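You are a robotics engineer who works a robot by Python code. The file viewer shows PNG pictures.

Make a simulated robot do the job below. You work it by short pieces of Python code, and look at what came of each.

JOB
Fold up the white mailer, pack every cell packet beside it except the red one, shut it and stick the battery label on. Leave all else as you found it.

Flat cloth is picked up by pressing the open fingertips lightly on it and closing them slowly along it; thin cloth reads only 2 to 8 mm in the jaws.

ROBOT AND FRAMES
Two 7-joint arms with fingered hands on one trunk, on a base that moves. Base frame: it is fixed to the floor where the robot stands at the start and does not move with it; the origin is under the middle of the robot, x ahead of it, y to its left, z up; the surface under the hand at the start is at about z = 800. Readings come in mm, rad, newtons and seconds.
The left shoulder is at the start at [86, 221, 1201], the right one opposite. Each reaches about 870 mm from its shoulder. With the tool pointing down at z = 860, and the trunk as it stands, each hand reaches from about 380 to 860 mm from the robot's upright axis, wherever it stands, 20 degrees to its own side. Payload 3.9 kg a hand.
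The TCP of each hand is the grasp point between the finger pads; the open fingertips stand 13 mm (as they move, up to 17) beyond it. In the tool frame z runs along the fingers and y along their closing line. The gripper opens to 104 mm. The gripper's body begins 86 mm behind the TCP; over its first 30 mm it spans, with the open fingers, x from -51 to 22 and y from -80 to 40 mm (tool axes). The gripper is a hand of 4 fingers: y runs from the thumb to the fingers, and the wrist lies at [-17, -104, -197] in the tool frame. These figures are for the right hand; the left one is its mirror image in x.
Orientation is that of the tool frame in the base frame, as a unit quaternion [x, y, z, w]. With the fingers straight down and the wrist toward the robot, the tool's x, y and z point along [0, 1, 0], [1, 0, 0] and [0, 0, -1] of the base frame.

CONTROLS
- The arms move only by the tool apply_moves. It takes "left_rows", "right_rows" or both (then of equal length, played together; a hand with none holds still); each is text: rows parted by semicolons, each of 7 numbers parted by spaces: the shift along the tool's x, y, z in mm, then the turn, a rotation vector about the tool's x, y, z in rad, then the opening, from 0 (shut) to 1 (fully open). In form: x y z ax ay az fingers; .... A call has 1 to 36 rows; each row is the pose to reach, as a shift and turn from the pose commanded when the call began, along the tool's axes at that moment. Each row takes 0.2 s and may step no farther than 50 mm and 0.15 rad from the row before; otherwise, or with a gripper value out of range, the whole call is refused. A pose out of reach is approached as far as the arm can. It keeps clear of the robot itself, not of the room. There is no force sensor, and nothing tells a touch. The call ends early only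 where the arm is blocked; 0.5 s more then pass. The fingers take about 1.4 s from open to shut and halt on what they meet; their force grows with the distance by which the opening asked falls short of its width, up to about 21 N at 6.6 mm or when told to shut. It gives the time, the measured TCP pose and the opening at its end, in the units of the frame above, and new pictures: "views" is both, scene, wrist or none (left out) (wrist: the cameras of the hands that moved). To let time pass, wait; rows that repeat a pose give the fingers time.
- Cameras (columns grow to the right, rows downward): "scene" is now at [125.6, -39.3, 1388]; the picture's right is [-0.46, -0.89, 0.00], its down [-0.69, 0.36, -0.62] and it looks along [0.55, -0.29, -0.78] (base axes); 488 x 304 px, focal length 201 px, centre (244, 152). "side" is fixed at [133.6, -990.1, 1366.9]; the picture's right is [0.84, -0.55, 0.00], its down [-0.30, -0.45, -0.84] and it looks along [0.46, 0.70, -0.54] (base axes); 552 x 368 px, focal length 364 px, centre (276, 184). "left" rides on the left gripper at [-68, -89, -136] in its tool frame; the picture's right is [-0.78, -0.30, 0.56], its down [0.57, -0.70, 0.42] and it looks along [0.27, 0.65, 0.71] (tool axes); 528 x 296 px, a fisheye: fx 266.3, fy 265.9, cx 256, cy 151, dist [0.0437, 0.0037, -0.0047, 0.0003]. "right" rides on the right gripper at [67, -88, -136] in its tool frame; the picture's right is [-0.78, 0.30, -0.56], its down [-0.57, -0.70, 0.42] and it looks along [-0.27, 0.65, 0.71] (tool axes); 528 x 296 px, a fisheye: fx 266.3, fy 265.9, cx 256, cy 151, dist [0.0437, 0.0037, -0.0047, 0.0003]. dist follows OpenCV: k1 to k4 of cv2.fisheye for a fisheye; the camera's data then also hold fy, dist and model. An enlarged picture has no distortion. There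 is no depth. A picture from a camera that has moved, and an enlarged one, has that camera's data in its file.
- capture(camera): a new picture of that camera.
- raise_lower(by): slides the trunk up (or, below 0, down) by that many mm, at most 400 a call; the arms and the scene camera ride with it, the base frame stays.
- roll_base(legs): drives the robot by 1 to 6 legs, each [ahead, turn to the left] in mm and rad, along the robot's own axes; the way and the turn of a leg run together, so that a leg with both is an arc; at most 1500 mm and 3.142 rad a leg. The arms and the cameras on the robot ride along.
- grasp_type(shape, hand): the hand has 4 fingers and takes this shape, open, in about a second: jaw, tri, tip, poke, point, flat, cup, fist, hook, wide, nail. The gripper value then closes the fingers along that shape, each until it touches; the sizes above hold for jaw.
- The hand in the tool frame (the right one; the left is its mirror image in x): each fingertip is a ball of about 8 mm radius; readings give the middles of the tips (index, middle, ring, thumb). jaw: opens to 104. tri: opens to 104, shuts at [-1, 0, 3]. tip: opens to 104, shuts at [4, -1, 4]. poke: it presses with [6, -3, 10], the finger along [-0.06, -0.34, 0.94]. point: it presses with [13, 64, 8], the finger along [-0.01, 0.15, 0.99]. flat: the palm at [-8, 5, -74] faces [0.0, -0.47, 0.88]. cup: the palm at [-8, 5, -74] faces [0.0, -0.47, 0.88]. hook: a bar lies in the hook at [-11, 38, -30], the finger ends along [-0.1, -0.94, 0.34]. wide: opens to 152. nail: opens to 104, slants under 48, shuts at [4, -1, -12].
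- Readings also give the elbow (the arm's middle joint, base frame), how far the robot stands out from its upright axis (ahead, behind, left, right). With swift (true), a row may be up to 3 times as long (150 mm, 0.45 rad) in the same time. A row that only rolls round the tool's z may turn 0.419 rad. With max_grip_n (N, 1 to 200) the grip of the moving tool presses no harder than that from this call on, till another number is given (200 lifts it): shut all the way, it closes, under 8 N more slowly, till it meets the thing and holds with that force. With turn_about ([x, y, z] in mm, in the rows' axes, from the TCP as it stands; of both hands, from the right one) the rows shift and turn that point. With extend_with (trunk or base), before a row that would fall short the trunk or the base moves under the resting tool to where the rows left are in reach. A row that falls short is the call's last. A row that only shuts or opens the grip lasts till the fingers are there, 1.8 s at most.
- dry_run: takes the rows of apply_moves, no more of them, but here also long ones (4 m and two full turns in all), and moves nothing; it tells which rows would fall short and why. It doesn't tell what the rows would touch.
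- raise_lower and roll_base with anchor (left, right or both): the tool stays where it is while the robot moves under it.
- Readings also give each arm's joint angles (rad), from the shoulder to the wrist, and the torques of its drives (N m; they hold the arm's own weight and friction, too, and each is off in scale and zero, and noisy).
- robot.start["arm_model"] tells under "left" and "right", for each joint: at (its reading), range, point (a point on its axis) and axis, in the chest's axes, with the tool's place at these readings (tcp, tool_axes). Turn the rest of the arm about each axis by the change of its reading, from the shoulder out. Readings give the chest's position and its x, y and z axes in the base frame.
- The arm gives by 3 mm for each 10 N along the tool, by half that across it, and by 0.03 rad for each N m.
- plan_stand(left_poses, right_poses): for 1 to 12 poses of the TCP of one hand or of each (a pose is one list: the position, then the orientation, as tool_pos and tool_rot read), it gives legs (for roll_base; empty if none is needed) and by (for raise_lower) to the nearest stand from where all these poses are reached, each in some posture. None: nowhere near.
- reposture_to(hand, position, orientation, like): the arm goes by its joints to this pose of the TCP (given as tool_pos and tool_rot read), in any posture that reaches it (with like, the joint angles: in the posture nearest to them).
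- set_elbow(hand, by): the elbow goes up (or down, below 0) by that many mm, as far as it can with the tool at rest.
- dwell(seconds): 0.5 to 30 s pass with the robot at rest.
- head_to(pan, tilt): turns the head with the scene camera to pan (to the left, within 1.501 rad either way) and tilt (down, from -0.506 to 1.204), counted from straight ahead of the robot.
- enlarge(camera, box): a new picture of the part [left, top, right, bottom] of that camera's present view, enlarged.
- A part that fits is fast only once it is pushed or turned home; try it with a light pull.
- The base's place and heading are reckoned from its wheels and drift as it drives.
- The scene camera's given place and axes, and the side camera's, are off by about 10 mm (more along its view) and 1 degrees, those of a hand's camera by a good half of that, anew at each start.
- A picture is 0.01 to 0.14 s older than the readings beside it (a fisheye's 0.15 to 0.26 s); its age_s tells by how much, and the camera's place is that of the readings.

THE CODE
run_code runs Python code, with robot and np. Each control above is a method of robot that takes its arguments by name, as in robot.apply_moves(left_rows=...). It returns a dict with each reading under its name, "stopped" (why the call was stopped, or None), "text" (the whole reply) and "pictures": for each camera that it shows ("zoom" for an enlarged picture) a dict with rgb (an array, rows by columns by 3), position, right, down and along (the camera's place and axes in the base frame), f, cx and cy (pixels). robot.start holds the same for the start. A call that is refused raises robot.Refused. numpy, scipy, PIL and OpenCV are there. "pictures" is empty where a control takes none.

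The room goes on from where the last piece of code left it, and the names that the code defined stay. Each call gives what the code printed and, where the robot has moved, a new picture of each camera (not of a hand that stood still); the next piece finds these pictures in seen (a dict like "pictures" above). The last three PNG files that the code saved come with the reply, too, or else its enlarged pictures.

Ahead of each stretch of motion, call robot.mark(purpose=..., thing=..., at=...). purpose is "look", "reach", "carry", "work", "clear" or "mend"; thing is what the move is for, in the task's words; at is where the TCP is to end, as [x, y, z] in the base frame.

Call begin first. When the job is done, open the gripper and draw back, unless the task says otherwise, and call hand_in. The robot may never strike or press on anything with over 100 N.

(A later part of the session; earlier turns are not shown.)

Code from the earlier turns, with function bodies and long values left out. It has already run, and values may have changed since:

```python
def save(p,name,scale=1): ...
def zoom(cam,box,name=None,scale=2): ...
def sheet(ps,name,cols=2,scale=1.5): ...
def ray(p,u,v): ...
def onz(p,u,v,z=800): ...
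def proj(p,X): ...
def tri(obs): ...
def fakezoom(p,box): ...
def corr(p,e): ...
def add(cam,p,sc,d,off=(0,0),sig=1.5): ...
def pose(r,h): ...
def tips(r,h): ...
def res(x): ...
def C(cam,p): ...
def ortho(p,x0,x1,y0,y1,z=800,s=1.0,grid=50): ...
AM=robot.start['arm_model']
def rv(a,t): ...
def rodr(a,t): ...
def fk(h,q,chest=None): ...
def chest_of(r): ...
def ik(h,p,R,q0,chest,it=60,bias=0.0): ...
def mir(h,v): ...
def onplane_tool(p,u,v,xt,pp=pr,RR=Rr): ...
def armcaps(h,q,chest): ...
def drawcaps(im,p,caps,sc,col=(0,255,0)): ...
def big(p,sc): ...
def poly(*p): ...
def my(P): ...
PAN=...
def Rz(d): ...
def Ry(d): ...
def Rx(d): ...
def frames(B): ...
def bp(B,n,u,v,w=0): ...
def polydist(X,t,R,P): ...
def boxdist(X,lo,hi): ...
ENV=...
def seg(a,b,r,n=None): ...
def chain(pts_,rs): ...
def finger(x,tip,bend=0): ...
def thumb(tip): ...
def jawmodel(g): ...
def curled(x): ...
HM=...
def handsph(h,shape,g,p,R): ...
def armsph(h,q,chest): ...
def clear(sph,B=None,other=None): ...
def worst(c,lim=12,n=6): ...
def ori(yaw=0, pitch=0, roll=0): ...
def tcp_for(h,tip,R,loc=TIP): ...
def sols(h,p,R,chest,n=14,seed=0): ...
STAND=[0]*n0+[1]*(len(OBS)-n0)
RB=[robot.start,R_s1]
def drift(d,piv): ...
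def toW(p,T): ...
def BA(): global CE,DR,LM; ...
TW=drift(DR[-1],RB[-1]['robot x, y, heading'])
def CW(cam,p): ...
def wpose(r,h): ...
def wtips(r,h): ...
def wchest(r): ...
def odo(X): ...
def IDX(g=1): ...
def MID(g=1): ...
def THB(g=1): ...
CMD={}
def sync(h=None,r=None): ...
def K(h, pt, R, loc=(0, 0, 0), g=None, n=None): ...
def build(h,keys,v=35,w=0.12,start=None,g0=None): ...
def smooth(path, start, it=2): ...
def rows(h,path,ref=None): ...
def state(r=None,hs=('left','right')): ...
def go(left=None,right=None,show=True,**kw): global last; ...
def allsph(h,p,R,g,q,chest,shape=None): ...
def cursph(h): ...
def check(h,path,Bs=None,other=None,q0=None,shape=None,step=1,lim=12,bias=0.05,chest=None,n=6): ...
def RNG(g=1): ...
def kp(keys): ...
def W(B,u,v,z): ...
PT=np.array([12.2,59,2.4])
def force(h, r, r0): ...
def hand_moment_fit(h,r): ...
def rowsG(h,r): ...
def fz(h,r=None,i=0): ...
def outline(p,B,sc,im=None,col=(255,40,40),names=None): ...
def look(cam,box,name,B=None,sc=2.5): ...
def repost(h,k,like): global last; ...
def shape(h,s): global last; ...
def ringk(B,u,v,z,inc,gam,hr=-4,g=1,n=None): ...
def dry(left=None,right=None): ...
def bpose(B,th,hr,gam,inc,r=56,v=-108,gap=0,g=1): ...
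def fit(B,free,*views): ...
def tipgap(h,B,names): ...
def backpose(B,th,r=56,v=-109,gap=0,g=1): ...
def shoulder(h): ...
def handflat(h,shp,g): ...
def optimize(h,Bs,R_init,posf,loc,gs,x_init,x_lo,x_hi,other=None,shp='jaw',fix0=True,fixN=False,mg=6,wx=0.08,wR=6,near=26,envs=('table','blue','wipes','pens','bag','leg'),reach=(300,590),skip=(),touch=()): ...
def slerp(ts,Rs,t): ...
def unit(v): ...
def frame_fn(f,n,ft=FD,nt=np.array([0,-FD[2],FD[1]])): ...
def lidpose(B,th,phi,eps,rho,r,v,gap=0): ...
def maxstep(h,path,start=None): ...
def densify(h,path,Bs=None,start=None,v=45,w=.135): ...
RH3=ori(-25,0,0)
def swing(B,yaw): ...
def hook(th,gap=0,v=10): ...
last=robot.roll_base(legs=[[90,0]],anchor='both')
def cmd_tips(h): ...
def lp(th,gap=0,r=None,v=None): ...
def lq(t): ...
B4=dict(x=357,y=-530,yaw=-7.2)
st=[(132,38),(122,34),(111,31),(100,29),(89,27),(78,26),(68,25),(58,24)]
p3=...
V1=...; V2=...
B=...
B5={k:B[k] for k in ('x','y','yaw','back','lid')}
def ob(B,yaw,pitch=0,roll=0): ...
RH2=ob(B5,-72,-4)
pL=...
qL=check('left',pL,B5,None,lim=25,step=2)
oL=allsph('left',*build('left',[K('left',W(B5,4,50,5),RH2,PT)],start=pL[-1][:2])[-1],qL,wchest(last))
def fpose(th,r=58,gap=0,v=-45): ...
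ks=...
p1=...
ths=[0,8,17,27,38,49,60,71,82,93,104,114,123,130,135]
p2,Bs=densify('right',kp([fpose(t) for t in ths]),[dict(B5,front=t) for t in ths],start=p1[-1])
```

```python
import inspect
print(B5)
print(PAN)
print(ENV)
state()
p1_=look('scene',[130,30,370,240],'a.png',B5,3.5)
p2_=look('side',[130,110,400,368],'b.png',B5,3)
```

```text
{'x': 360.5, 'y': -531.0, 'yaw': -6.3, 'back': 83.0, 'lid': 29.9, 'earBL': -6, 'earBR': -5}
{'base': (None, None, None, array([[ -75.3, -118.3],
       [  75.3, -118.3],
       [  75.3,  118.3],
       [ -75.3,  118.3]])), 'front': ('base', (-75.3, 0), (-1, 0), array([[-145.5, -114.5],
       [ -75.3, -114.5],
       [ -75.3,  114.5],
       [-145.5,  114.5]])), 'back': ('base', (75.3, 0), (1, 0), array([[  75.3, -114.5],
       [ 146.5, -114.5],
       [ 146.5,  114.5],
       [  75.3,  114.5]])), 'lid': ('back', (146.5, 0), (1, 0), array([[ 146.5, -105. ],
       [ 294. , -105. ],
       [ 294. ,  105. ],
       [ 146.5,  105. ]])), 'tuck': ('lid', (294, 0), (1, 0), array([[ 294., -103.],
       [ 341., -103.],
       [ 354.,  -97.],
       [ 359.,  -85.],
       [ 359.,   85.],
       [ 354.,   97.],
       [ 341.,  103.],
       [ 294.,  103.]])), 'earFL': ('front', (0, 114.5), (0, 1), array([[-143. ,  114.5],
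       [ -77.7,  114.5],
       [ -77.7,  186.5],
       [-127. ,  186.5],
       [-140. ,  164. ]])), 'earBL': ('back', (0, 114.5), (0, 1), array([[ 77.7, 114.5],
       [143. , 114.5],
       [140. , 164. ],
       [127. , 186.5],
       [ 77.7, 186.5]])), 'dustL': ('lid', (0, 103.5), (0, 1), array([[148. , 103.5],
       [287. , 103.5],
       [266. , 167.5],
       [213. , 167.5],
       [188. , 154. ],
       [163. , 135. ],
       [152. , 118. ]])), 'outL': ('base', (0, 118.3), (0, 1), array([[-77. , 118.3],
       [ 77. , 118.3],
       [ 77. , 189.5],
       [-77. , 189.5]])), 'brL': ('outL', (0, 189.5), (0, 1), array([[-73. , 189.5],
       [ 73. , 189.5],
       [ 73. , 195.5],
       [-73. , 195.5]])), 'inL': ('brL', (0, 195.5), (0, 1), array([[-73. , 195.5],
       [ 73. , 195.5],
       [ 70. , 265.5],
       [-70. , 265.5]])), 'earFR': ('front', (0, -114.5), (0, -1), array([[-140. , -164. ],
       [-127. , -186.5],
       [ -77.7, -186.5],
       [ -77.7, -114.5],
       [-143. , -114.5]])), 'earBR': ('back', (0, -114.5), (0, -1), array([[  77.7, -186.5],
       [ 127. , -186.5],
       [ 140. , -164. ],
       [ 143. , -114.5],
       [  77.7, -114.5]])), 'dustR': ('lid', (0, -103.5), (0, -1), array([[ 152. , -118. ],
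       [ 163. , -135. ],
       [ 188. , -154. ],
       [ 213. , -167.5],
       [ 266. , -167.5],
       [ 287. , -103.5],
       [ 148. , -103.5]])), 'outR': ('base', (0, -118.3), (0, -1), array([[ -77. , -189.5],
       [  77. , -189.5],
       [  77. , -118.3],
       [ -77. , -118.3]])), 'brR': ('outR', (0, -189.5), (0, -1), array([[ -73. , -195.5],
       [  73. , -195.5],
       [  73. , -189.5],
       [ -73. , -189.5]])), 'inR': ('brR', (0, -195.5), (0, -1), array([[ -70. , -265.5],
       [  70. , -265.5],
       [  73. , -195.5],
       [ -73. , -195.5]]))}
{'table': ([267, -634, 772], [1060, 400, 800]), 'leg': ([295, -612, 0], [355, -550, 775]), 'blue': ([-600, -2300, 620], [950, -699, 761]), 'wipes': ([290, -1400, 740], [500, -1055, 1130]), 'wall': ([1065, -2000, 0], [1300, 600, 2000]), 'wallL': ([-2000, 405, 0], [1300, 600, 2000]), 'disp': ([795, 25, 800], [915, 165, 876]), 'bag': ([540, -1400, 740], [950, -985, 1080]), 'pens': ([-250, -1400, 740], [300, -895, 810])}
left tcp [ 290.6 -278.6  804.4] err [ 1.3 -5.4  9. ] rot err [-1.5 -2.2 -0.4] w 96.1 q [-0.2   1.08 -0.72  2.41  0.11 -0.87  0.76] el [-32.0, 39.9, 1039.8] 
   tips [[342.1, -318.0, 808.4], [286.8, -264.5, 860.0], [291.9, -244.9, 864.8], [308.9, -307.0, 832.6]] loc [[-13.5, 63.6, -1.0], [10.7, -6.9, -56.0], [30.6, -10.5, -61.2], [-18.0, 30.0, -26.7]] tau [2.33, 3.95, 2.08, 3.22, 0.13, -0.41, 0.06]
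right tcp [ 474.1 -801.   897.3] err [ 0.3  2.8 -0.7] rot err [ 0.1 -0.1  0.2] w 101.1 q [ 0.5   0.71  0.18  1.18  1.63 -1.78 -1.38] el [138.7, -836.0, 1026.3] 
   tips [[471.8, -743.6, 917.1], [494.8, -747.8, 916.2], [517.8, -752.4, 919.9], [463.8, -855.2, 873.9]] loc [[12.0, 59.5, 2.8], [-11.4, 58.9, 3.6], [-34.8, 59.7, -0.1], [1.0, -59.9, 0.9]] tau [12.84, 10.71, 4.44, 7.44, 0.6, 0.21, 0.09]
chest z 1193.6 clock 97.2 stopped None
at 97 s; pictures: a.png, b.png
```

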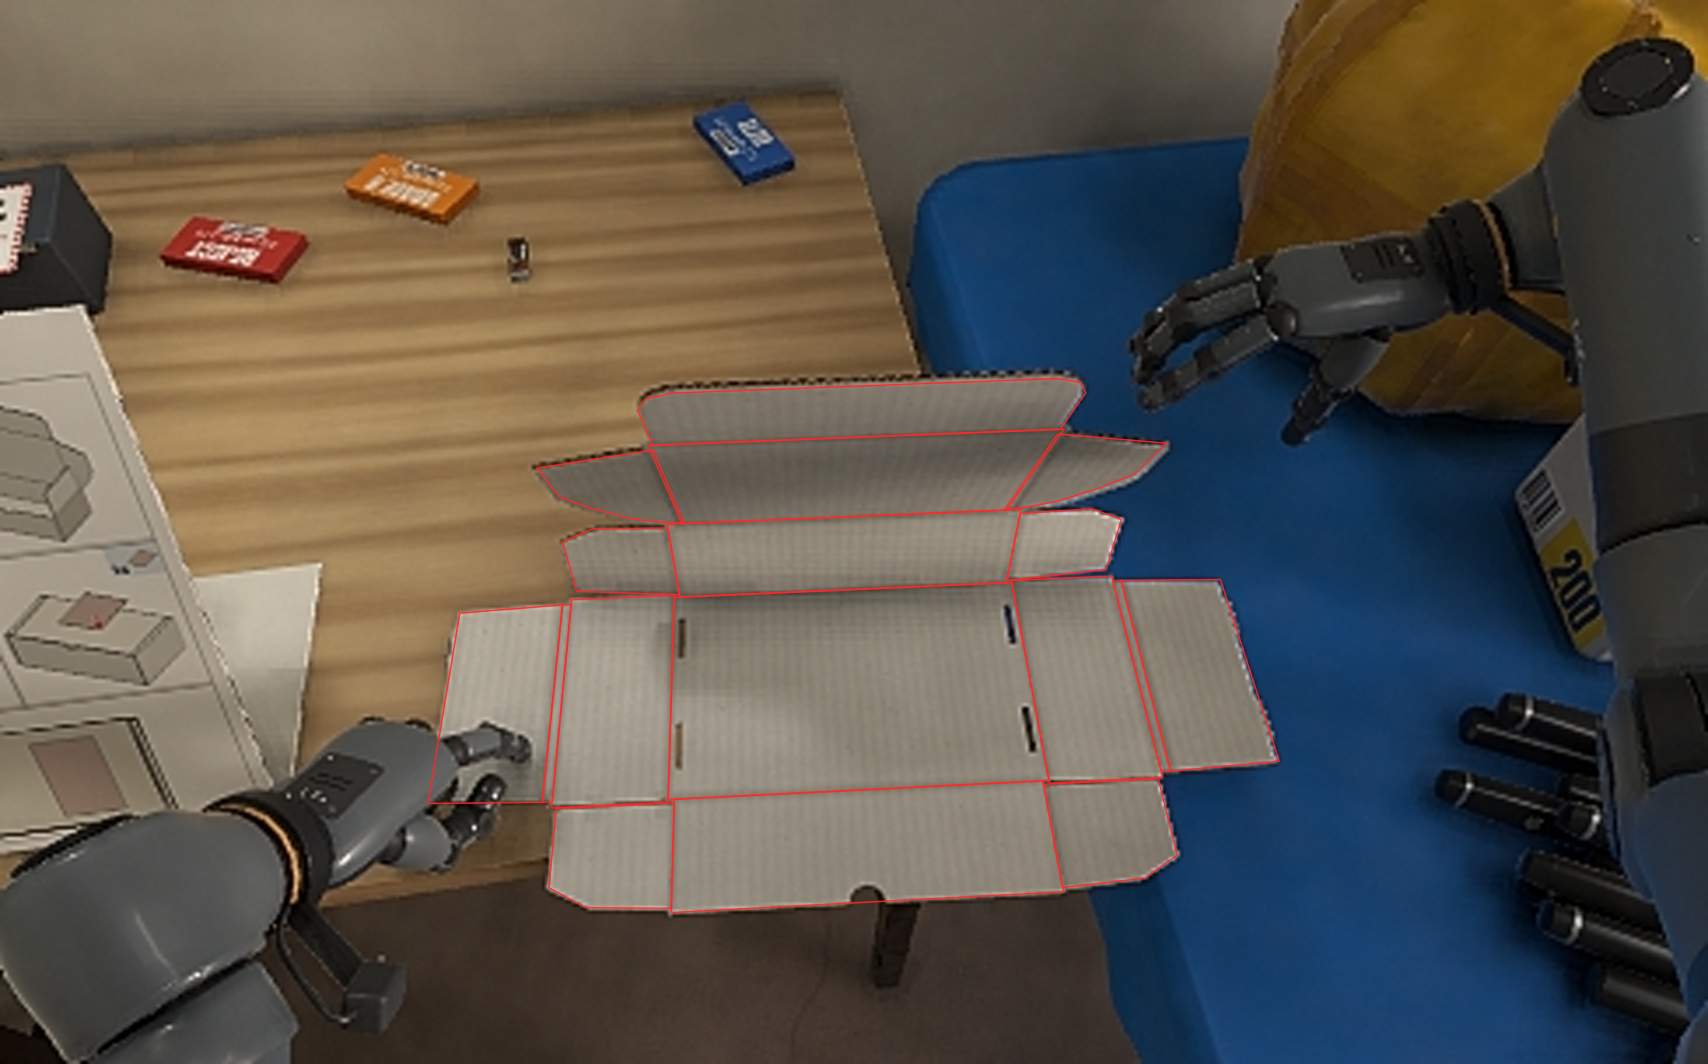

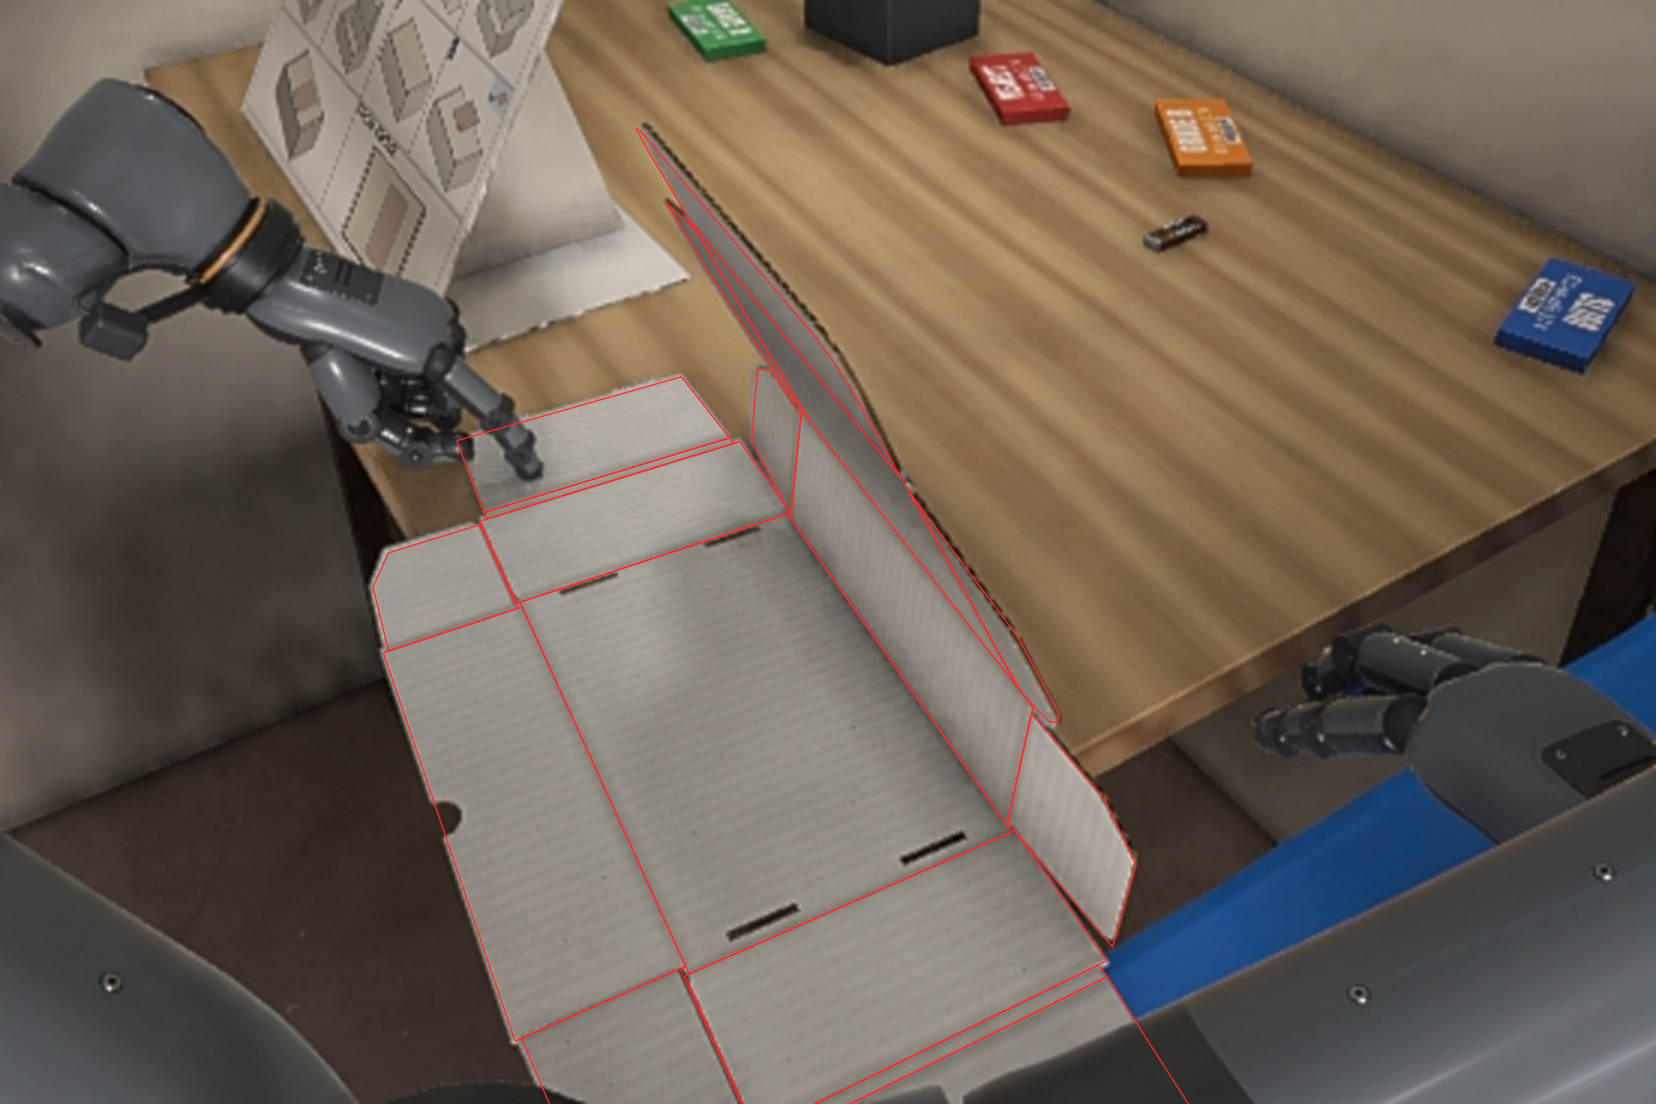

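```python
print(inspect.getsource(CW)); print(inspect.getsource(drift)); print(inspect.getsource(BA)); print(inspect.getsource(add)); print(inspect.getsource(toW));print(STAND,RB,DR,TW)
print({k:np.array(v).round(0).tolist() for k,v in HM['point'].items()})
ch0=wchest(last)
def chs(dx=0,dy=0,dz=0): return (ch0[0]+np.array([dx,dy,dz],float),ch0[1])
Bf=dict(B5)
tests={
 'fw0':K('right',W(Bf,-138,-10,-10),ob(Bf,45,45),PT),
 'fw90':K('right',W(Bf,-84,-10,58),ob(Bf,45,35),PT),
 'fw135':K('right',W(Bf,-40,-10,48),ob(Bf,45,15),PT),
 'eF0':K('right',W(Bf,-88,-170,16),ob(Bf,70,25),PT),
 'eF130':K('right',W(Bf,-27,-86,16),ob(Bf,90,20),PT),
 'eB0':K('right',W(Bf,88,-170,16),ob(Bf,100,25),PT),
 'eB130':K('right',W(Bf,27,-86,16),ob(Bf,60,20),PT),
 'scoop':K('right',W(Bf,-10,-255,-10),ob(Bf,90,70),THB(1),g=1),
 'roll90':K('right',W(Bf,-10,-65,80),ob(Bf,90,32),MID(.6),g=.6),
 'roll180':K('right',W(Bf,-10,-115,30),ob(Bf,90,0),(0,0,0),g=0),
}
import time
for nm,off in [('now',(0,0,0)),('up120',(0,0,120)),('back100',(-100,0,0)),('back150',(-150,0,0)),('back100up60',(-100,0,60))]:
    c=chs(*off);q=np.array(last['right_joint angles']);print(nm)
    for k,t in tests.items():
        q1,e=ik('right',t['p'],t['R'],q,c,it=80,bias=0.1);m=AM['right']
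        print('  ',k,q1.round(2),'e %.0f'%e,'margin %.2f'%np.minimum(q1-m['lo'],m['hi']-q1).min(),'el',fk('right',q1,c)[2][3].round())
        if e<2:q=q1
print(robot.start['text'][:1500] if 'text' in robot.start else '')
```

```text
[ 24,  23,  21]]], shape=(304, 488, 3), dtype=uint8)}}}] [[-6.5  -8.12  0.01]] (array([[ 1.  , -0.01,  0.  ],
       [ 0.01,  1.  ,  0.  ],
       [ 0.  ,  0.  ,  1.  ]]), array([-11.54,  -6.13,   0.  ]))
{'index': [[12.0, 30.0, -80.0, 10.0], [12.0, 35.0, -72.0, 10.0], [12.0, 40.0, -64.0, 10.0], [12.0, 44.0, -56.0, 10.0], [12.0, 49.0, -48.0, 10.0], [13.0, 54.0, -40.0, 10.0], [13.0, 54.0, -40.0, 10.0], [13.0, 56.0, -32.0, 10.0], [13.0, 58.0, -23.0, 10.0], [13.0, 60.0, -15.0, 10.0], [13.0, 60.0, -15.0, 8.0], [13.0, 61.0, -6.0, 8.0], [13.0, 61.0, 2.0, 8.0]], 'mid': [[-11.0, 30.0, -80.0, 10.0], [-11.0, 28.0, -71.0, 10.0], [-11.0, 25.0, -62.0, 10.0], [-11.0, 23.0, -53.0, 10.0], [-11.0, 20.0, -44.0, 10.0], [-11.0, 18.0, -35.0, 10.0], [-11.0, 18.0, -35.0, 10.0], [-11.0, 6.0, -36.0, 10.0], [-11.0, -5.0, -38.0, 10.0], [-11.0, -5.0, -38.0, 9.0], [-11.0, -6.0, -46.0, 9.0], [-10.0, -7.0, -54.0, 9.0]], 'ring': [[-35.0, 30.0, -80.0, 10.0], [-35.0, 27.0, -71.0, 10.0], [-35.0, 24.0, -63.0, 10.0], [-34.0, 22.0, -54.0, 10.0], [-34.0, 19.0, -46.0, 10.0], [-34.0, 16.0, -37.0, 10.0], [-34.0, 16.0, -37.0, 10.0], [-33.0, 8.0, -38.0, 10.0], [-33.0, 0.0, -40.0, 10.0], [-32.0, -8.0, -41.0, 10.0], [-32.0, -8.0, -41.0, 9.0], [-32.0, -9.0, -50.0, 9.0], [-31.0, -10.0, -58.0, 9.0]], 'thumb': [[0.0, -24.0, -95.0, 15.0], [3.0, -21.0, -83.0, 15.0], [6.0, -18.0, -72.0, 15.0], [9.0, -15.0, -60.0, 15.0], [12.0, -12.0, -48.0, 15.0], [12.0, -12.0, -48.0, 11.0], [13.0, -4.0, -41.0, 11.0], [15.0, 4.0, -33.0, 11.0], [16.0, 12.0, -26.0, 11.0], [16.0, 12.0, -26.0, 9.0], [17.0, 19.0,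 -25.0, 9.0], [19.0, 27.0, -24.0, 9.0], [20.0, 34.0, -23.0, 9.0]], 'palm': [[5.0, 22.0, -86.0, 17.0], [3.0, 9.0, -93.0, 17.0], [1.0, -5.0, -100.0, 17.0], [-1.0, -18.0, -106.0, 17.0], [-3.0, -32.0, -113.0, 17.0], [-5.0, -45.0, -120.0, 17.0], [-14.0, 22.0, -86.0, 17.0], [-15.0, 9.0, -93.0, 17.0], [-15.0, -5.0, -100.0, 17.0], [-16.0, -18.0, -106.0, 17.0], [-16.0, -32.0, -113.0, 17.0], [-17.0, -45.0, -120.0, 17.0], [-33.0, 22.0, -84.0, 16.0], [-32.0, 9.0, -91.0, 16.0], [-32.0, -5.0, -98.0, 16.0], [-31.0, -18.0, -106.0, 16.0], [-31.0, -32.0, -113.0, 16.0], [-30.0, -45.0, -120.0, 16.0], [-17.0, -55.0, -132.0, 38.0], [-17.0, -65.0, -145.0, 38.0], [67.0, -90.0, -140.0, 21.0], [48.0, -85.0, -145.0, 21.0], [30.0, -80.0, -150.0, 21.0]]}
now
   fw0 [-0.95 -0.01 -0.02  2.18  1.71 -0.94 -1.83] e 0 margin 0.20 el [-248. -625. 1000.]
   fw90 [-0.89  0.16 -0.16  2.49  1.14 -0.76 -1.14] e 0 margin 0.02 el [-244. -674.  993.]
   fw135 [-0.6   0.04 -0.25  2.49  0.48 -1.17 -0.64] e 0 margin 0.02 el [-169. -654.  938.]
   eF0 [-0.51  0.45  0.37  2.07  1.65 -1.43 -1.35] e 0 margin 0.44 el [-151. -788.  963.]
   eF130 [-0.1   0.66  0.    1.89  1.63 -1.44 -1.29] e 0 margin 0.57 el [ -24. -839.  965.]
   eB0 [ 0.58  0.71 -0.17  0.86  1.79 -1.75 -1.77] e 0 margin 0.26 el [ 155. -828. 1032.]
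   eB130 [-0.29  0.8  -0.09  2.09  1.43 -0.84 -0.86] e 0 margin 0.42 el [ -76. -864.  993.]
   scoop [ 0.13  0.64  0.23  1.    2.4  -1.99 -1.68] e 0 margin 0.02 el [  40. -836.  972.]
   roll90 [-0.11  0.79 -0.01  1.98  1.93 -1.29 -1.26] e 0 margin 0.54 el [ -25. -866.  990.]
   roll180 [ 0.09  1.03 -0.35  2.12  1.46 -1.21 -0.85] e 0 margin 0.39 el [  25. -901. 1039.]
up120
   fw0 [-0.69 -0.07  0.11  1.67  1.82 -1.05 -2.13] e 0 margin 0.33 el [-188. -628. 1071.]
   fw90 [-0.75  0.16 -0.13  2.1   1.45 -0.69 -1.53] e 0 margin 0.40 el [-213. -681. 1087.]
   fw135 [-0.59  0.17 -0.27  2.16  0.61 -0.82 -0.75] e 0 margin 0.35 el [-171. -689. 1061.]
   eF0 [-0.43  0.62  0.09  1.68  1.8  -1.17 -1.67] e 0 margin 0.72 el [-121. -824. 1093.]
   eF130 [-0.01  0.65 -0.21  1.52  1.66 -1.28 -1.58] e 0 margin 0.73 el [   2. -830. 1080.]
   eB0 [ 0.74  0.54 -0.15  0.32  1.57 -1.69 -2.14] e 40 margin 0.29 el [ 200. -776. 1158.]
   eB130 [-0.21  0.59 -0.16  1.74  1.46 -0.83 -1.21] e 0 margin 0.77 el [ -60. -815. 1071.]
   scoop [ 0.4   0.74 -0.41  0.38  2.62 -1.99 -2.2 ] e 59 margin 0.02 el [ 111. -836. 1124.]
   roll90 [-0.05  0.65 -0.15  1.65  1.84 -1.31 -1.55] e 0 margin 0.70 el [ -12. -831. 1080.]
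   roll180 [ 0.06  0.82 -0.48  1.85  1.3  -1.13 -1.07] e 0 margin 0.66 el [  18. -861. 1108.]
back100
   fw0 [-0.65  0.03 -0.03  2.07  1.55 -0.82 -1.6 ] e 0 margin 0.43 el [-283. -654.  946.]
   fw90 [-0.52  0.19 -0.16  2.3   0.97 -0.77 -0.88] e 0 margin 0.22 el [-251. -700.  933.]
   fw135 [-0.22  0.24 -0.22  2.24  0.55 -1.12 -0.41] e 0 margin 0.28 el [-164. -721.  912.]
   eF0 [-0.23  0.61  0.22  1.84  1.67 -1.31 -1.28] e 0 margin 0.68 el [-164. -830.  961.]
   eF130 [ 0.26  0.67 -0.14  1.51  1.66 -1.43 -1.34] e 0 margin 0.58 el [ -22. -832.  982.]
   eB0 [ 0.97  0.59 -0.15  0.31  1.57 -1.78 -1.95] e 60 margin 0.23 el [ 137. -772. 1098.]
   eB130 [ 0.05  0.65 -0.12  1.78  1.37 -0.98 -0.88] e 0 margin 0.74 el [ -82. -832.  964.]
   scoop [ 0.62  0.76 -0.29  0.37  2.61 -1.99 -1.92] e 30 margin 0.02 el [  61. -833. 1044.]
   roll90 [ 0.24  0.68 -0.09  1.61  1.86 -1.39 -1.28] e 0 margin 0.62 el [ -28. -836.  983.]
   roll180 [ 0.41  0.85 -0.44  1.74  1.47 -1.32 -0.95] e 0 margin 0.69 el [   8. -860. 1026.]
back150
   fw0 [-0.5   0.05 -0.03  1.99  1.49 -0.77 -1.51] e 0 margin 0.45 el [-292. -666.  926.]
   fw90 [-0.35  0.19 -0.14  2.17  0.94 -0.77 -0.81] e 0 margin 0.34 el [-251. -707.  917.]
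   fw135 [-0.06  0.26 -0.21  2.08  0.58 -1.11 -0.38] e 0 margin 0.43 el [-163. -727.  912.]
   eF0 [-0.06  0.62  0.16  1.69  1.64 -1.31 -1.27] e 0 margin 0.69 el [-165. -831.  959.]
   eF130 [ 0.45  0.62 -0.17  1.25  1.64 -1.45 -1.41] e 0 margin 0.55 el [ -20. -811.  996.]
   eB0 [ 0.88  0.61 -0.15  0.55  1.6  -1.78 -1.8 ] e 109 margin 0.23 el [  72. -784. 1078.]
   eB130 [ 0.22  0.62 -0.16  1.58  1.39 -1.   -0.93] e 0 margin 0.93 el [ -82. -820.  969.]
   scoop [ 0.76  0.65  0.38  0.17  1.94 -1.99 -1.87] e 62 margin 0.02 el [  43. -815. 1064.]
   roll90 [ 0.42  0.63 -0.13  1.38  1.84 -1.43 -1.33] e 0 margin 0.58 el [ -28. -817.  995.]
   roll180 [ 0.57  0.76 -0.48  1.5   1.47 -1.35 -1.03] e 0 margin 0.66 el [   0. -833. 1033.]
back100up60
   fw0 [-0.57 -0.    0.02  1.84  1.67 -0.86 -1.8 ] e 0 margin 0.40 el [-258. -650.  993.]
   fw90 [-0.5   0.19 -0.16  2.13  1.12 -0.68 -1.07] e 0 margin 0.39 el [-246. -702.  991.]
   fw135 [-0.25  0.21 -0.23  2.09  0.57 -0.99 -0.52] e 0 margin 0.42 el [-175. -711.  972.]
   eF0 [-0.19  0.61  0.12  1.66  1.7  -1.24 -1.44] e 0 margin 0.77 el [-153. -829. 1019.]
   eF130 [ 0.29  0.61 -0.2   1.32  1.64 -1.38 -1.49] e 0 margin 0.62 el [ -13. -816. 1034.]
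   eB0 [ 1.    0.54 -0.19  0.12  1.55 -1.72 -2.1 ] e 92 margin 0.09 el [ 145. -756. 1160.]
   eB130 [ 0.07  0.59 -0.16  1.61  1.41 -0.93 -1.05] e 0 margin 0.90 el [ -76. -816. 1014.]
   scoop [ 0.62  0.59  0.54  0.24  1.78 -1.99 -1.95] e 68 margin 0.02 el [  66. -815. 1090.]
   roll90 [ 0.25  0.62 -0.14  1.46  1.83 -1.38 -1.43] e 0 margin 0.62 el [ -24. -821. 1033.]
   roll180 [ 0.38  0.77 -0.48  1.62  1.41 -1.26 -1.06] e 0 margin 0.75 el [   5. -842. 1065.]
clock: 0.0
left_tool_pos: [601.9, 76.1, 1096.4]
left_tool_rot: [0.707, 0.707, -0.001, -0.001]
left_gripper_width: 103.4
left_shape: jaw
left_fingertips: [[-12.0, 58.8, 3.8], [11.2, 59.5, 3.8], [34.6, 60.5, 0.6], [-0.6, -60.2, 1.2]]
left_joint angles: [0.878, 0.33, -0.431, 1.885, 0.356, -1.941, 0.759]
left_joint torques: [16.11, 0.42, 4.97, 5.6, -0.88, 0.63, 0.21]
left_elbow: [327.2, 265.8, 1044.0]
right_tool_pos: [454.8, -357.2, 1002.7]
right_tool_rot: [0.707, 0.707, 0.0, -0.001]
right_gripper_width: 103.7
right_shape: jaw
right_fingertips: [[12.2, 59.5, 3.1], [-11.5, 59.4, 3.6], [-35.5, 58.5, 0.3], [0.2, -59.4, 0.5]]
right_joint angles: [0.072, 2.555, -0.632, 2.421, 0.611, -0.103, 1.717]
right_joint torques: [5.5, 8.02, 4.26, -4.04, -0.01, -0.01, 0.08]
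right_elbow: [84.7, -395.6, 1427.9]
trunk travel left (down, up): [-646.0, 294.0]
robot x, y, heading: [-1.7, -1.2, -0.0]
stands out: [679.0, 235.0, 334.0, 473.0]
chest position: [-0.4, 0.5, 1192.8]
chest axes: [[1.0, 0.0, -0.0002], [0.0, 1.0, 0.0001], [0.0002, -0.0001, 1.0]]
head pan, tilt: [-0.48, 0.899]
at 97 s; pictures: none, as the robot has not moved
```

```python
PT2=np.array([12.7,61.5,1.5])
def hclear(h,k,B,shape='point',skip=(),g=1,tipn=3,tipk='index',env=True):
    s=handsph(h,shape,g if k['g'] is None else k['g'],k['p'],k['R'])
    if tipn:
        X,r=s[tipk];s[tipk]=(X[:-tipn],r[:-tipn])
    F=frames(B);X=np.vstack([a for a,b in s.values()]);r=np.concatenate([b for a,b in s.values()]);nm=sum([[k_]*len(b) for k_,(a,b) in s.items()],[])
    o=[]
    for n in F:
        if n in skip: continue
        d=polydist(X,*F[n],PAN[n][3])-r;i=d.argmin();o.append((round(float(d[i]),1),nm[i],n))
    if env:
        for n in ('table','blue'):
            d=boxdist(X,*ENV[n])-r;i=d.argmin();o.append((round(float(d[i]),1),nm[i],n))
    return sorted(o)
Bt=dict(B5,front=135)
res=[]
for u in (0,10,20):
  for v in (20,50):
    for yaw in (-65,-75,-85):
        for pitch in (-10,0,10):
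          for roll in (-20,0,20):
            k=K('left',W(B5,u,v,10),ob(B5,yaw,pitch,roll),PT2)
            c=hclear('left',k,Bt,skip=('base',),env=False);res.append((c[0][0],u,v,yaw,pitch,roll,c[:2]))
for r_ in sorted(res,reverse=True)[:12]:print(r_)
print()
for r_ in sorted([a for a in res if a[2]==20],reverse=True)[:6]:print(r_)
print('right')
for th,gap in ((0,8),(30,0),(60,0),(90,0),(135,0)):
    Bt=dict(B5,front=th);res=[]
    for yaw in (45,55,65,75,85):
        for pitch in (20,30,40,50,60):
            for roll in (-20,0,20):
                k=K('right',bp(Bt,'front',-75.3-60,-25,-(8.5+gap)),ob(B5,yaw,pitch,roll),PT2)
                c=hclear('right',k,Bt,tipn=3);res.append((c[0][0],yaw,pitch,roll,c[:2]))
    print(th)
    for y in (45,55,65,75,85): print('  ',sorted([a for a in res if a[1]==y],reverse=True)[0])
```

```text
(7.8, 20, 50, -75, 10, 0, [(7.8, 'palm', 'dustL'), (9.3, 'palm', 'lid')])
(5.8, 20, 20, -75, 10, 0, [(5.8, 'palm', 'dustL'), (7.8, 'palm', 'lid')])
(5.5, 0, 50, -85, 10, 0, [(5.5, 'thumb', 'earFL'), (8.3, 'palm', 'dustL')])
(4.3, 10, 50, -65, 10, -20, [(4.3, 'palm', 'dustL'), (10.6, 'palm', 'lid')])
(2.9, 0, 50, -65, 10, -20, [(2.9, 'thumb', 'earFL'), (6.9, 'thumb', 'front')])
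(1.6, 10, 50, -75, 0, 0, [(1.6, 'palm', 'dustL'), (4.0, 'thumb', 'front')])
(1.5, 10, 50, -75, 10, 0, [(1.5, 'thumb', 'earFL'), (5.0, 'thumb', 'front')])
(1.4, 20, 50, -85, -10, 20, [(1.4, 'palm', 'dustL'), (5.4, 'palm', 'lid')])
(1.1, 20, 50, -65, 0, 0, [(1.1, 'thumb', 'front'), (3.5, 'thumb', 'earFL')])
(1.1, 20, 50, -85, 0, 20, [(1.1, 'thumb', 'front'), (3.5, 'thumb', 'earFL')])
(1.1, 20, 20, -85, -10, 20, [(1.1, 'palm', 'dustL'), (3.8, 'palm', 'lid')])
(1.0, 20, 20, -65, 0, 0, [(1.0, 'thumb', 'front'), (9.7, 'palm', 'lid')])

(5.8, 20, 20, -75, 10, 0, [(5.8, 'palm', 'dustL'), (7.8, 'palm', 'lid')])
(1.1, 20, 20, -85, -10, 20, [(1.1, 'palm', 'dustL'), (3.8, 'palm', 'lid')])
(1.0, 20, 20, -65, 0, 0, [(1.0, 'thumb', 'front'), (9.7, 'palm', 'lid')])
(1.0, 20, 20, -85, 0, 20, [(1.0, 'thumb', 'front'), (9.7, 'palm', 'lid')])
(0.9, 0, 20, -65, 10, -20, [(0.9, 'thumb', 'front'), (5.6, 'palm', 'dustL')])
(0.7, 20, 20, -75, -10, 20, [(0.7, 'thumb', 'front'), (12.1, 'palm', 'lid')])
right
0
   (-1.4, 45, 60, -20, [(-1.4, 'index', 'front'), (12.3, 'palm', 'blue')])
   (-7.7, 55, 30, -20, [(-7.7, 'index', 'front'), (4.2, 'ring', 'earFR')])
   (-7.7, 65, 30, -20, [(-7.7, 'index', 'front'), (-0.9, 'ring', 'earFR')])
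   (-9.7, 75, 30, 0, [(-9.7, 'ring', 'earFR'), (-9.0, 'mid', 'front')])
   (-10.4, 85, 20, 20, [(-10.4, 'thumb', 'front'), (-7.6, 'thumb', 'earFR')])
30
   (-2.8, 45, 60, -20, [(-2.8, 'index', 'front'), (17.7, 'palm', 'blue')])
   (-4.0, 55, 60, -20, [(-4.0, 'index', 'front'), (-3.6, 'palm', 'blue')])
   (-7.6, 65, 50, -20, [(-7.6, 'index', 'front'), (-6.5, 'ring', 'earFR')])
   (-7.6, 75, 20, 0, [(-7.6, 'index', 'front'), (0.0, 'mid', 'earFR')])
   (-8.1, 85, 20, 20, [(-8.1, 'thumb', 'front'), (5.1, 'thumb', 'earFR')])
60
   (3.4, 45, 60, -20, [(3.4, 'index', 'front'), (31.0, 'palm', 'blue')])
   (1.7, 55, 60, -20, [(1.7, 'index', 'front'), (16.3, 'palm', 'blue')])
   (-0.2, 65, 60, -20, [(-0.2, 'index', 'front'), (4.1, 'ring', 'earFR')])
   (-8.5, 75, 20, -20, [(-8.5, 'ring', 'front'), (-5.2, 'ring', 'earFR')])
   (-7.1, 85, 20, -20, [(-7.1, 'index', 'front'), (-4.8, 'ring', 'earFR')])
90
   (8.2, 45, 60, -20, [(8.2, 'index', 'front'), (28.2, 'ring', 'table')])
   (6.4, 55, 60, -20, [(6.4, 'index', 'front'), (17.1, 'ring', 'earFR')])
   (1.7, 65, 20, -20, [(1.7, 'ring', 'front'), (9.8, 'ring', 'earFR')])
   (-3.8, 75, 20, 20, [(-3.8, 'thumb', 'front'), (0.1, 'thumb', 'earFR')])
   (-1.9, 85, 20, 0, [(-1.9, 'mid', 'front'), (4.5, 'thumb', 'earFR')])
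135
   (11.8, 45, 30, -20, [(11.8, 'index', 'front'), (26.5, 'ring', 'earFR')])
   (11.0, 55, 30, -20, [(11.0, 'index', 'front'), (16.8, 'ring', 'earFR')])
   (10.3, 65, 20, -20, [(10.3, 'index', 'front'), (15.7, 'ring', 'earFR')])
   (5.1, 75, 20, 0, [(5.1, 'mid', 'front'), (8.4, 'mid', 'earFR')])
   (2.3, 85, 20, 0, [(2.3, 'mid', 'front'), (8.4, 'mid', 'earFR')])
at 97 s; pictures: none, as the robot has not moved
```

```python
def touch(h,mk,B,panels,shape='jaw',lo=-15,hi=40,eff=1.0):
    # find the gap at which the hand just touches the panels (tip radius taken 1 mm smaller, card half thickness 1.4)
    F=frames(B)
    def d(gp):
        k=mk(gp);s=handsph(h,shape,k['g'] if k['g'] is not None else 1,k['p'],k['R'])
        X=np.vstack([a for a,b in s.values()]);r=np.concatenate([b for a,b in s.values()])
        return min((polydist(X,*F[n],PAN[n][3])-r).min() for n in panels)+eff
    g=hi
    while g>lo and d(g)>0: g-=max(0.3,d(g)*0.7)
    return g
def fpose(th,gap=0,r=58,v=-25):
    I=lambda a:np.interp(th,[0,30,60,100,140],a)
    return K('right',bp(dict(B5,front=th),'front',-75.3-r,v,-(8.5+gap)),ob(B5,I([58,62,72,82,85]),I([40,36,26,14,8])),RNG(),g=1,n=1)
ths=[0,8,17,27,38,49,60,71,82,93,104,114,123,130,135]
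gaps=[touch('right',lambda g:fpose(t,g),dict(B5,front=t),['front','earFR']) for t in ths];print(np.round(gaps,1))
RH2=ob(B5,-85,10)
t0=CMD['left'][0]+CMD['left'][1]@mir('left',PT2)
pL=build('left',[K('left',t0+[0,0,30],CMD['left'][1],PT2,n=2),K('left',W(B5,-25,110,50),ob(B5,-65,6),PT2),K('left',W(B5,0,42,26),RH2,PT2)],v=35,w=.13)
pL=smooth(pL,CMD['left'],1)
print('left');qL=check('left',pL,B5,step=2)
k0=fpose(0,gaps[0]+5)
a0=k0['p']+k0['R']@RNG()
ub=Rz(B5['yaw'])@np.array([1,0,0.])
p1=build('right',[K('right',W(B5,-60,-170,105),ob(B5,76,24),RNG(),g=1),K('right',W(B5,-165,-70,70),ob(B5,64,32),RNG(),g=1),K('right',a0-ub*34+[0,0,8],k0['R'],RNG(),g=1)],v=40)
p1=smooth(p1,CMD['right'],2)
print('right');qR=check('right',p1,B5,step=2)
p1b=build('right',[K('right',a0-ub*20,k0['R'],RNG(),g=1,n=1),dict(k0,n=1)],start=p1[-1][:2])
pF=kp([fpose(t,g) for t,g in zip(ths,gaps)]);Bs=[dict(B5,front=t) for t in ths]
oL=allsph('left',*pL[-1],qL,wchest(last));kk=K('left',W(B5,0,42,10),RH2,PT2);oL=allsph('left',kk['p'],kk['R'],1,qL,wchest(last))
check('right',p1b,B5,oL,q0=qR)
check('right',pF,Bs,oL,q0=qR,step=2)
print(maxstep('right',p1+p1b+pF),maxstep('left',pL),len(p1),len(pL))
print(hclear('left',kk,dict(B5,front=135),skip=('base',),env=False)[:4])
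dry(left=pL);dry(right=p1+p1b+pF)
```

```text
[32.  28.2 21.3 15.7 12.5  9.4  7.2  4.5  1.6 -0.1 -0.2 -0.2 -0.2 -0.3 -0.3]
left
0 [ 289. -273.  810.] [-0.2  1.1 -0.7  2.4  0.2 -0.9  0.8]  index/inL:-3 index/table:0
2 [ 295. -283.  828.] [-0.1  1.2 -0.7  2.5  0.3 -0.9  0.7]  
4 [ 309. -305.  834.] [ 0.1  1.2 -0.8  2.4  0.5 -0.8  0.5]  
6 [ 324. -329.  839.] [ 0.3  1.2 -0.9  2.4  0.8 -0.7  0.2]  
8 [ 341. -359.  842.] [ 0.5  1.2 -1.   2.3  1.1 -0.7 -0.2]  
10 [ 366. -404.  826.] [ 0.7  1.  -1.   2.   1.4 -0.8 -0.5]  
11 [ 379. -429.  817.] [ 0.7  0.9 -1.   1.9  1.6 -0.8 -0.7]  palm/dustL:-1 wrist/dustL:5 palm/lid:10
right
0 [ 439. -794.  896.] [ 0.3  0.8  0.2  1.4  1.7 -1.7 -1.3]  
2 [ 369. -773.  891.] [-0.   0.8  0.2  1.8  1.8 -1.5 -1.2]  
4 [ 300. -753.  886.] [-0.3  0.8  0.4  2.   1.9 -1.4 -1.2]  
6 [ 236. -727.  879.] [-0.6  0.7  0.4  2.3  1.9 -1.4 -1.2]  
8 [ 191. -682.  864.] [-0.8  0.5  0.4  2.4  1.8 -1.3 -1.3]  
10 [ 153. -633.  846.] [-1.1  1.1  0.2  2.5  2.2 -0.6 -1.6]  
12 [ 134. -594.  809.] [-1.   1.  -0.   2.5  2.2 -0.5 -1.8]  
14 [ 135. -565.  754.] [-0.9  0.7 -0.2  2.3  2.1 -0.6 -1.9]  
15 [ 136. -552.  726.] [-0.9  0.6 -0.2  2.1  2.1 -0.7 -2. ]  wrist/blue:-7 palm/blue:4
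0 [ 150. -553.  718.] [-0.9  0.5 -0.2  2.1  2.  -0.7 -2. ]  wrist/blue:-16 palm/blue:-3
1 [ 169. -555.  718.] [-0.8  0.5 -0.2  2.1  2.  -0.7 -1.9]  wrist/blue:-16 palm/blue:-5 ring/front:3
0 [ 169. -555.  723.] [-0.8  0.6 -0.2  2.1  2.  -0.7 -1.9]  wrist/blue:-11 ring/front:-1 palm/blue:-0
2 [ 163. -558.  754.] [-0.9  0.7 -0.2  2.3  1.9 -0.6 -1.7]  ring/front:-1
4 [ 169. -565.  788.] [-0.8  0.8 -0.2  2.4  1.8 -0.5 -1.5]  ring/front:-1
6 [ 187. -577.  818.] [-0.8  0.5 -0.   2.5  1.4 -1.1 -1.2]  ring/front:-1
8 [ 214. -588.  838.] [-0.6 -0.   0.1  2.5  1.  -1.7 -1.2]  ring/front:-1
10 [ 241. -596.  846.] [-0.4  0.3 -0.   2.5  1.1 -1.6 -1. ]  ring/front:-1
12 [ 261. -600.  844.] [-0.3  0.5 -0.1  2.4  1.2 -1.5 -0.9]  ring/front:-1
14 [ 272. -602.  840.] [-0.3  0.6 -0.1  2.4  1.2 -1.4 -0.9]  ring/front:-1
(36.4, 0.09) (29.4, 0.119) 16 12
[(5.1, 'palm', 'dustL'), (5.2, 'thumb', 'earFL'), (5.2, 'thumb', 'front'), (16.4, 'palm', 'lid')]
dry: every row is in reach
dry: every row is in reach
at 97 s; pictures: scene, side
```

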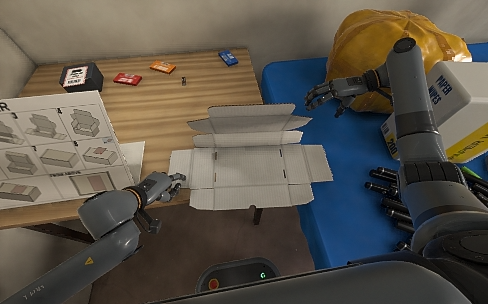

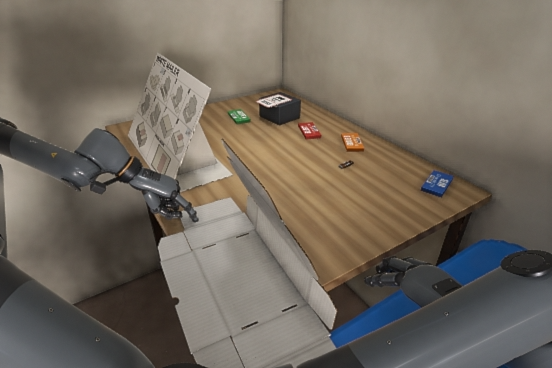

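```python
def fpose(th,gap=0,v=-25):
    I=lambda a:float(np.interp(th,[0,30,60,100,140],a))
    g=I([.8,.8,.8,.7,.7])
    return K('right',bp(dict(B5,front=th),'front',-75.3-I([60,59,58,57,56]),v,-(9+gap)),ob(B5,I([52,56,63,72,76]),I([66,64,58,52,46])),THB(g),g=g,n=1)
ths=[0,8,17,27,38,49,60,71,82,93,104,114,123,130,135]
gaps=[touch('right',lambda g:fpose(t,g),dict(B5,front=t),['front','earFR']) for t in ths];print(np.round(gaps,1))
k0=fpose(0,gaps[0]+6)
a0=k0['p']+k0['R']@THB(.8)
p1=build('right',[K('right',W(B5,-90,-235,62),ob(B5,74,42),THB(.9),g=.9),K('right',W(B5,-175,-100,40),ob(B5,58,60),THB(.8),g=.8),K('right',a0-ub*32+[0,0,4],k0['R'],THB(.8),g=.8)],v=40)
p1=smooth(p1,CMD['right'],2)
print('right');qR=check('right',p1,B5,step=2,lim=25)
p1b=build('right',[K('right',a0-ub*17,k0['R'],THB(.8),g=.8,n=1),dict(k0,n=1)],start=p1[-1][:2],g0=.8)
pF=kp([fpose(t,g) for t,g in zip(ths,gaps)]);Bs=[dict(B5,front=t) for t in ths]
check('right',p1b,B5,oL,q0=qR,lim=25)
check('right',pF,Bs,oL,q0=qR,step=2,lim=25)
print(maxstep('right',p1+p1b+pF),maxstep('left',pL),len(p1),len(pL))
dry(right=p1+p1b+pF)
```

```text
[12.7  9.4  6.5  4.4  2.6  1.2  0.1  0.2  0.2  0.3  0.4  0.5  0.5  0.6  0.6]
right
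0 [ 444. -791.  898.] [ 0.3  0.7  0.2  1.4  1.7 -1.7 -1.3]  
2 [ 383. -766.  899.] [ 0.   0.8  0.3  1.7  1.9 -1.6 -1.3]  mid/dustR:9 index/dustR:10
4 [ 322. -742.  899.] [-0.2  0.7  0.4  1.9  2.  -1.5 -1.3]  ring/dustR:18
6 [ 266. -710.  898.] [-0.5  0.5  0.5  2.1  2.  -1.4 -1.3]  
8 [ 226. -655.  892.] [-0.7  0.3  0.4  2.3  2.  -1.3 -1.4]  
10 [ 199. -596.  878.] [-0.9  0.1  0.2  2.3  2.  -1.3 -1.6]  
12 [ 200. -547.  844.] [-0.9  0.   0.1  2.2  2.  -1.2 -1.9]  thumb/front:14 wrist/blue:18
13 [ 205. -524.  823.] [-0.9  0.   0.   2.1  2.1 -1.2 -2. ]  wrist/blue:-8 thumb/front:22
0 [ 220. -525.  819.] [-0.8  0.   0.   2.1  2.1 -1.1 -2. ]  wrist/blue:-12 thumb/front:15
1 [ 237. -527.  819.] [-0.8  0.   0.   2.1  2.1 -1.1 -2. ]  wrist/blue:-13 thumb/front:3 palm/front:20 palm/earFR:21
0 [ 237. -527.  825.] [-0.8  0.   0.   2.1  2.1 -1.1 -1.9]  wrist/blue:-7 thumb/front:-1 palm/front:23 palm/earFR:23
2 [ 235. -526.  849.] [-0.8  0.1 -0.   2.2  2.  -1.1 -1.9]  thumb/front:-1 wrist/blue:21
4 [ 243. -525.  873.] [-0.8  0.2 -0.   2.3  2.  -1.  -1.7]  thumb/front:-1
6 [ 260. -522.  890.] [-0.7  0.3 -0.   2.3  1.9 -0.9 -1.5]  thumb/front:-1
8 [ 278. -523.  896.] [-0.6  0.4 -0.   2.3  1.8 -1.  -1.4]  thumb/front:-1
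10 [ 298. -524.  895.] [-0.4  0.4 -0.   2.3  1.8 -1.  -1.3]  thumb/front:-1
12 [ 316. -524.  888.] [-0.3  0.4 -0.1  2.2  1.7 -1.  -1.2]  thumb/front:-1
14 [ 326. -524.  881.] [-0.3  0.5 -0.1  2.2  1.7 -1.  -1.2]  thumb/front:-1
(35.4, 0.102) (29.4, 0.119) 14 12
dry: every row is in reach
at 97 s; pictures: scene, side
```

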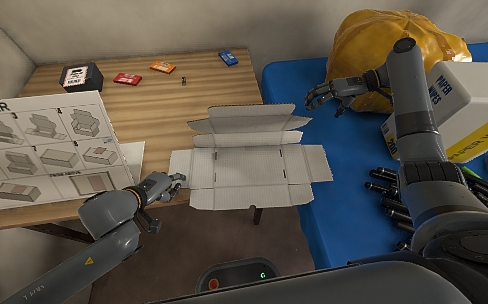

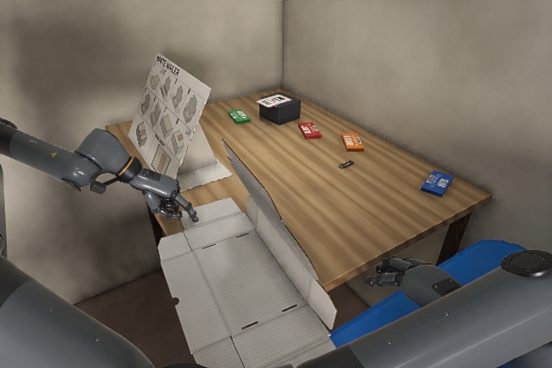

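```python
q=qR
for yaw in (36,44,52):
  for pitch in (52,58,64):
    for roll in (-15,0,15):
      mk=lambda gp:K('right',bp(dict(B5,front=0),'front',-75.3-62,0,-(9+gp)),ob(B5,yaw,pitch,roll),THB(.8),g=.8)
      gp=touch('right',mk,dict(B5,front=0),['front']);k=mk(gp+5)
      q1,e=ik('right',k['p'],k['R'],q,ch0,it=60,bias=.1);m=AM['right']
      c=clear(allsph('right',k['p'],k['R'],.8,q1,ch0),B5)
      d=k['R']@(np.array([0,-1,0.])*0+np.array([0,.05,1]));d=Rz(B5['yaw']).T@d
      print(yaw,pitch,roll,'gap %.1f slope %.0f'%(gp,np.degrees(np.arctan2(-d[2],d[0]))),q1.round(2),'e%.0f'%e,'blue %.0f'%min(v for (a,b),v in c.items() if b=='blue'))
```

```text
36 52 -15 gap 13.0 slope 41 [-0.98  0.04 -0.29  2.29  1.89 -0.43 -1.82] e0 blue 75
36 52 0 gap 12.9 slope 41 [-0.94  0.1  -0.29  2.3   1.8  -0.52 -1.9 ] e0 blue 66
36 52 15 gap 13.2 slope 41 [-0.9   0.15 -0.3   2.32  1.69 -0.61 -1.97] e0 blue 62
36 58 -15 gap 10.3 slope 34 [-1.   -0.05 -0.22  2.22  2.07 -0.62 -1.98] e0 blue 63
36 58 0 gap 10.3 slope 35 [-0.96  0.01 -0.21  2.23  1.98 -0.7  -2.08] e0 blue 53
36 58 15 gap 10.4 slope 35 [-0.92  0.07 -0.22  2.25  1.87 -0.77 -2.16] e0 blue 48
36 64 -15 gap 7.3 slope 28 [-0.99 -0.11 -0.16  2.14  2.19 -0.78 -2.07] e0 blue 52
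36 64 0 gap 7.3 slope 28 [-0.95 -0.06 -0.15  2.16  2.1  -0.86 -2.19] e0 blue 42
36 64 15 gap 7.5 slope 28 [-0.92 -0.   -0.16  2.18  2.   -0.92 -2.29] e0 blue 35
44 52 -15 gap 17.2 slope 44 [-0.91  0.11 -0.26  2.28  1.8  -0.51 -1.67] e0 blue 55
44 52 0 gap 16.9 slope 44 [-0.87  0.14 -0.25  2.28  1.75 -0.64 -1.8 ] e0 blue 49
44 52 15 gap 16.6 slope 45 [-0.83  0.18 -0.25  2.29  1.68 -0.75 -1.9 ] e0 blue 48
44 58 -15 gap 11.3 slope 37 [-0.92  0.02 -0.19  2.22  1.98 -0.67 -1.83] e0 blue 43
44 58 0 gap 11.6 slope 38 [-0.88  0.06 -0.18  2.22  1.92 -0.78 -1.95] e0 blue 36
44 58 15 gap 11.8 slope 38 [-0.85  0.11 -0.18  2.23  1.84 -0.87 -2.06] e0 blue 34
44 64 -15 gap 9.0 slope 30 [-0.92 -0.04 -0.12  2.14  2.11 -0.83 -1.93] e0 blue 30
44 64 0 gap 8.9 slope 31 [-0.88 -0.   -0.12  2.15  2.05 -0.93 -2.06] e0 blue 22
44 64 15 gap 9.0 slope 31 [-0.85  0.05 -0.12  2.17  1.96 -1.01 -2.19] e0 blue 19
52 52 -15 gap 20.4 slope 48 [-0.83  0.15 -0.22  2.25  1.75 -0.61 -1.57] e0 blue 39
52 52 0 gap 20.1 slope 49 [-0.8   0.18 -0.21  2.25  1.74 -0.76 -1.72] e0 blue 36
52 52 15 gap 20.0 slope 50 [-0.76  0.21 -0.21  2.25  1.69 -0.88 -1.86] e0 blue 38
52 58 -15 gap 16.2 slope 42 [-0.84  0.08 -0.15  2.19  1.93 -0.76 -1.71] e0 blue 25
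52 58 0 gap 16.2 slope 42 [-0.8   0.11 -0.14  2.19  1.89 -0.89 -1.86] e0 blue 21
52 58 15 gap 16.0 slope 43 [-0.77  0.15 -0.15  2.19  1.83 -0.99 -2.  ] e0 blue 22
52 64 -15 gap 12.1 slope 34 [-0.84  0.02 -0.09  2.12  2.05 -0.9  -1.81] e0 blue 11
52 64 0 gap 11.6 slope 35 [-0.8   0.05 -0.09  2.12  2.01 -1.01 -1.96] e0 blue 6
52 64 15 gap 11.6 slope 35 [-0.76  0.09 -0.09  2.13  1.95 -1.1  -2.1 ] e0 blue 6
at 97 s; pictures: none, as the robot has not moved
```

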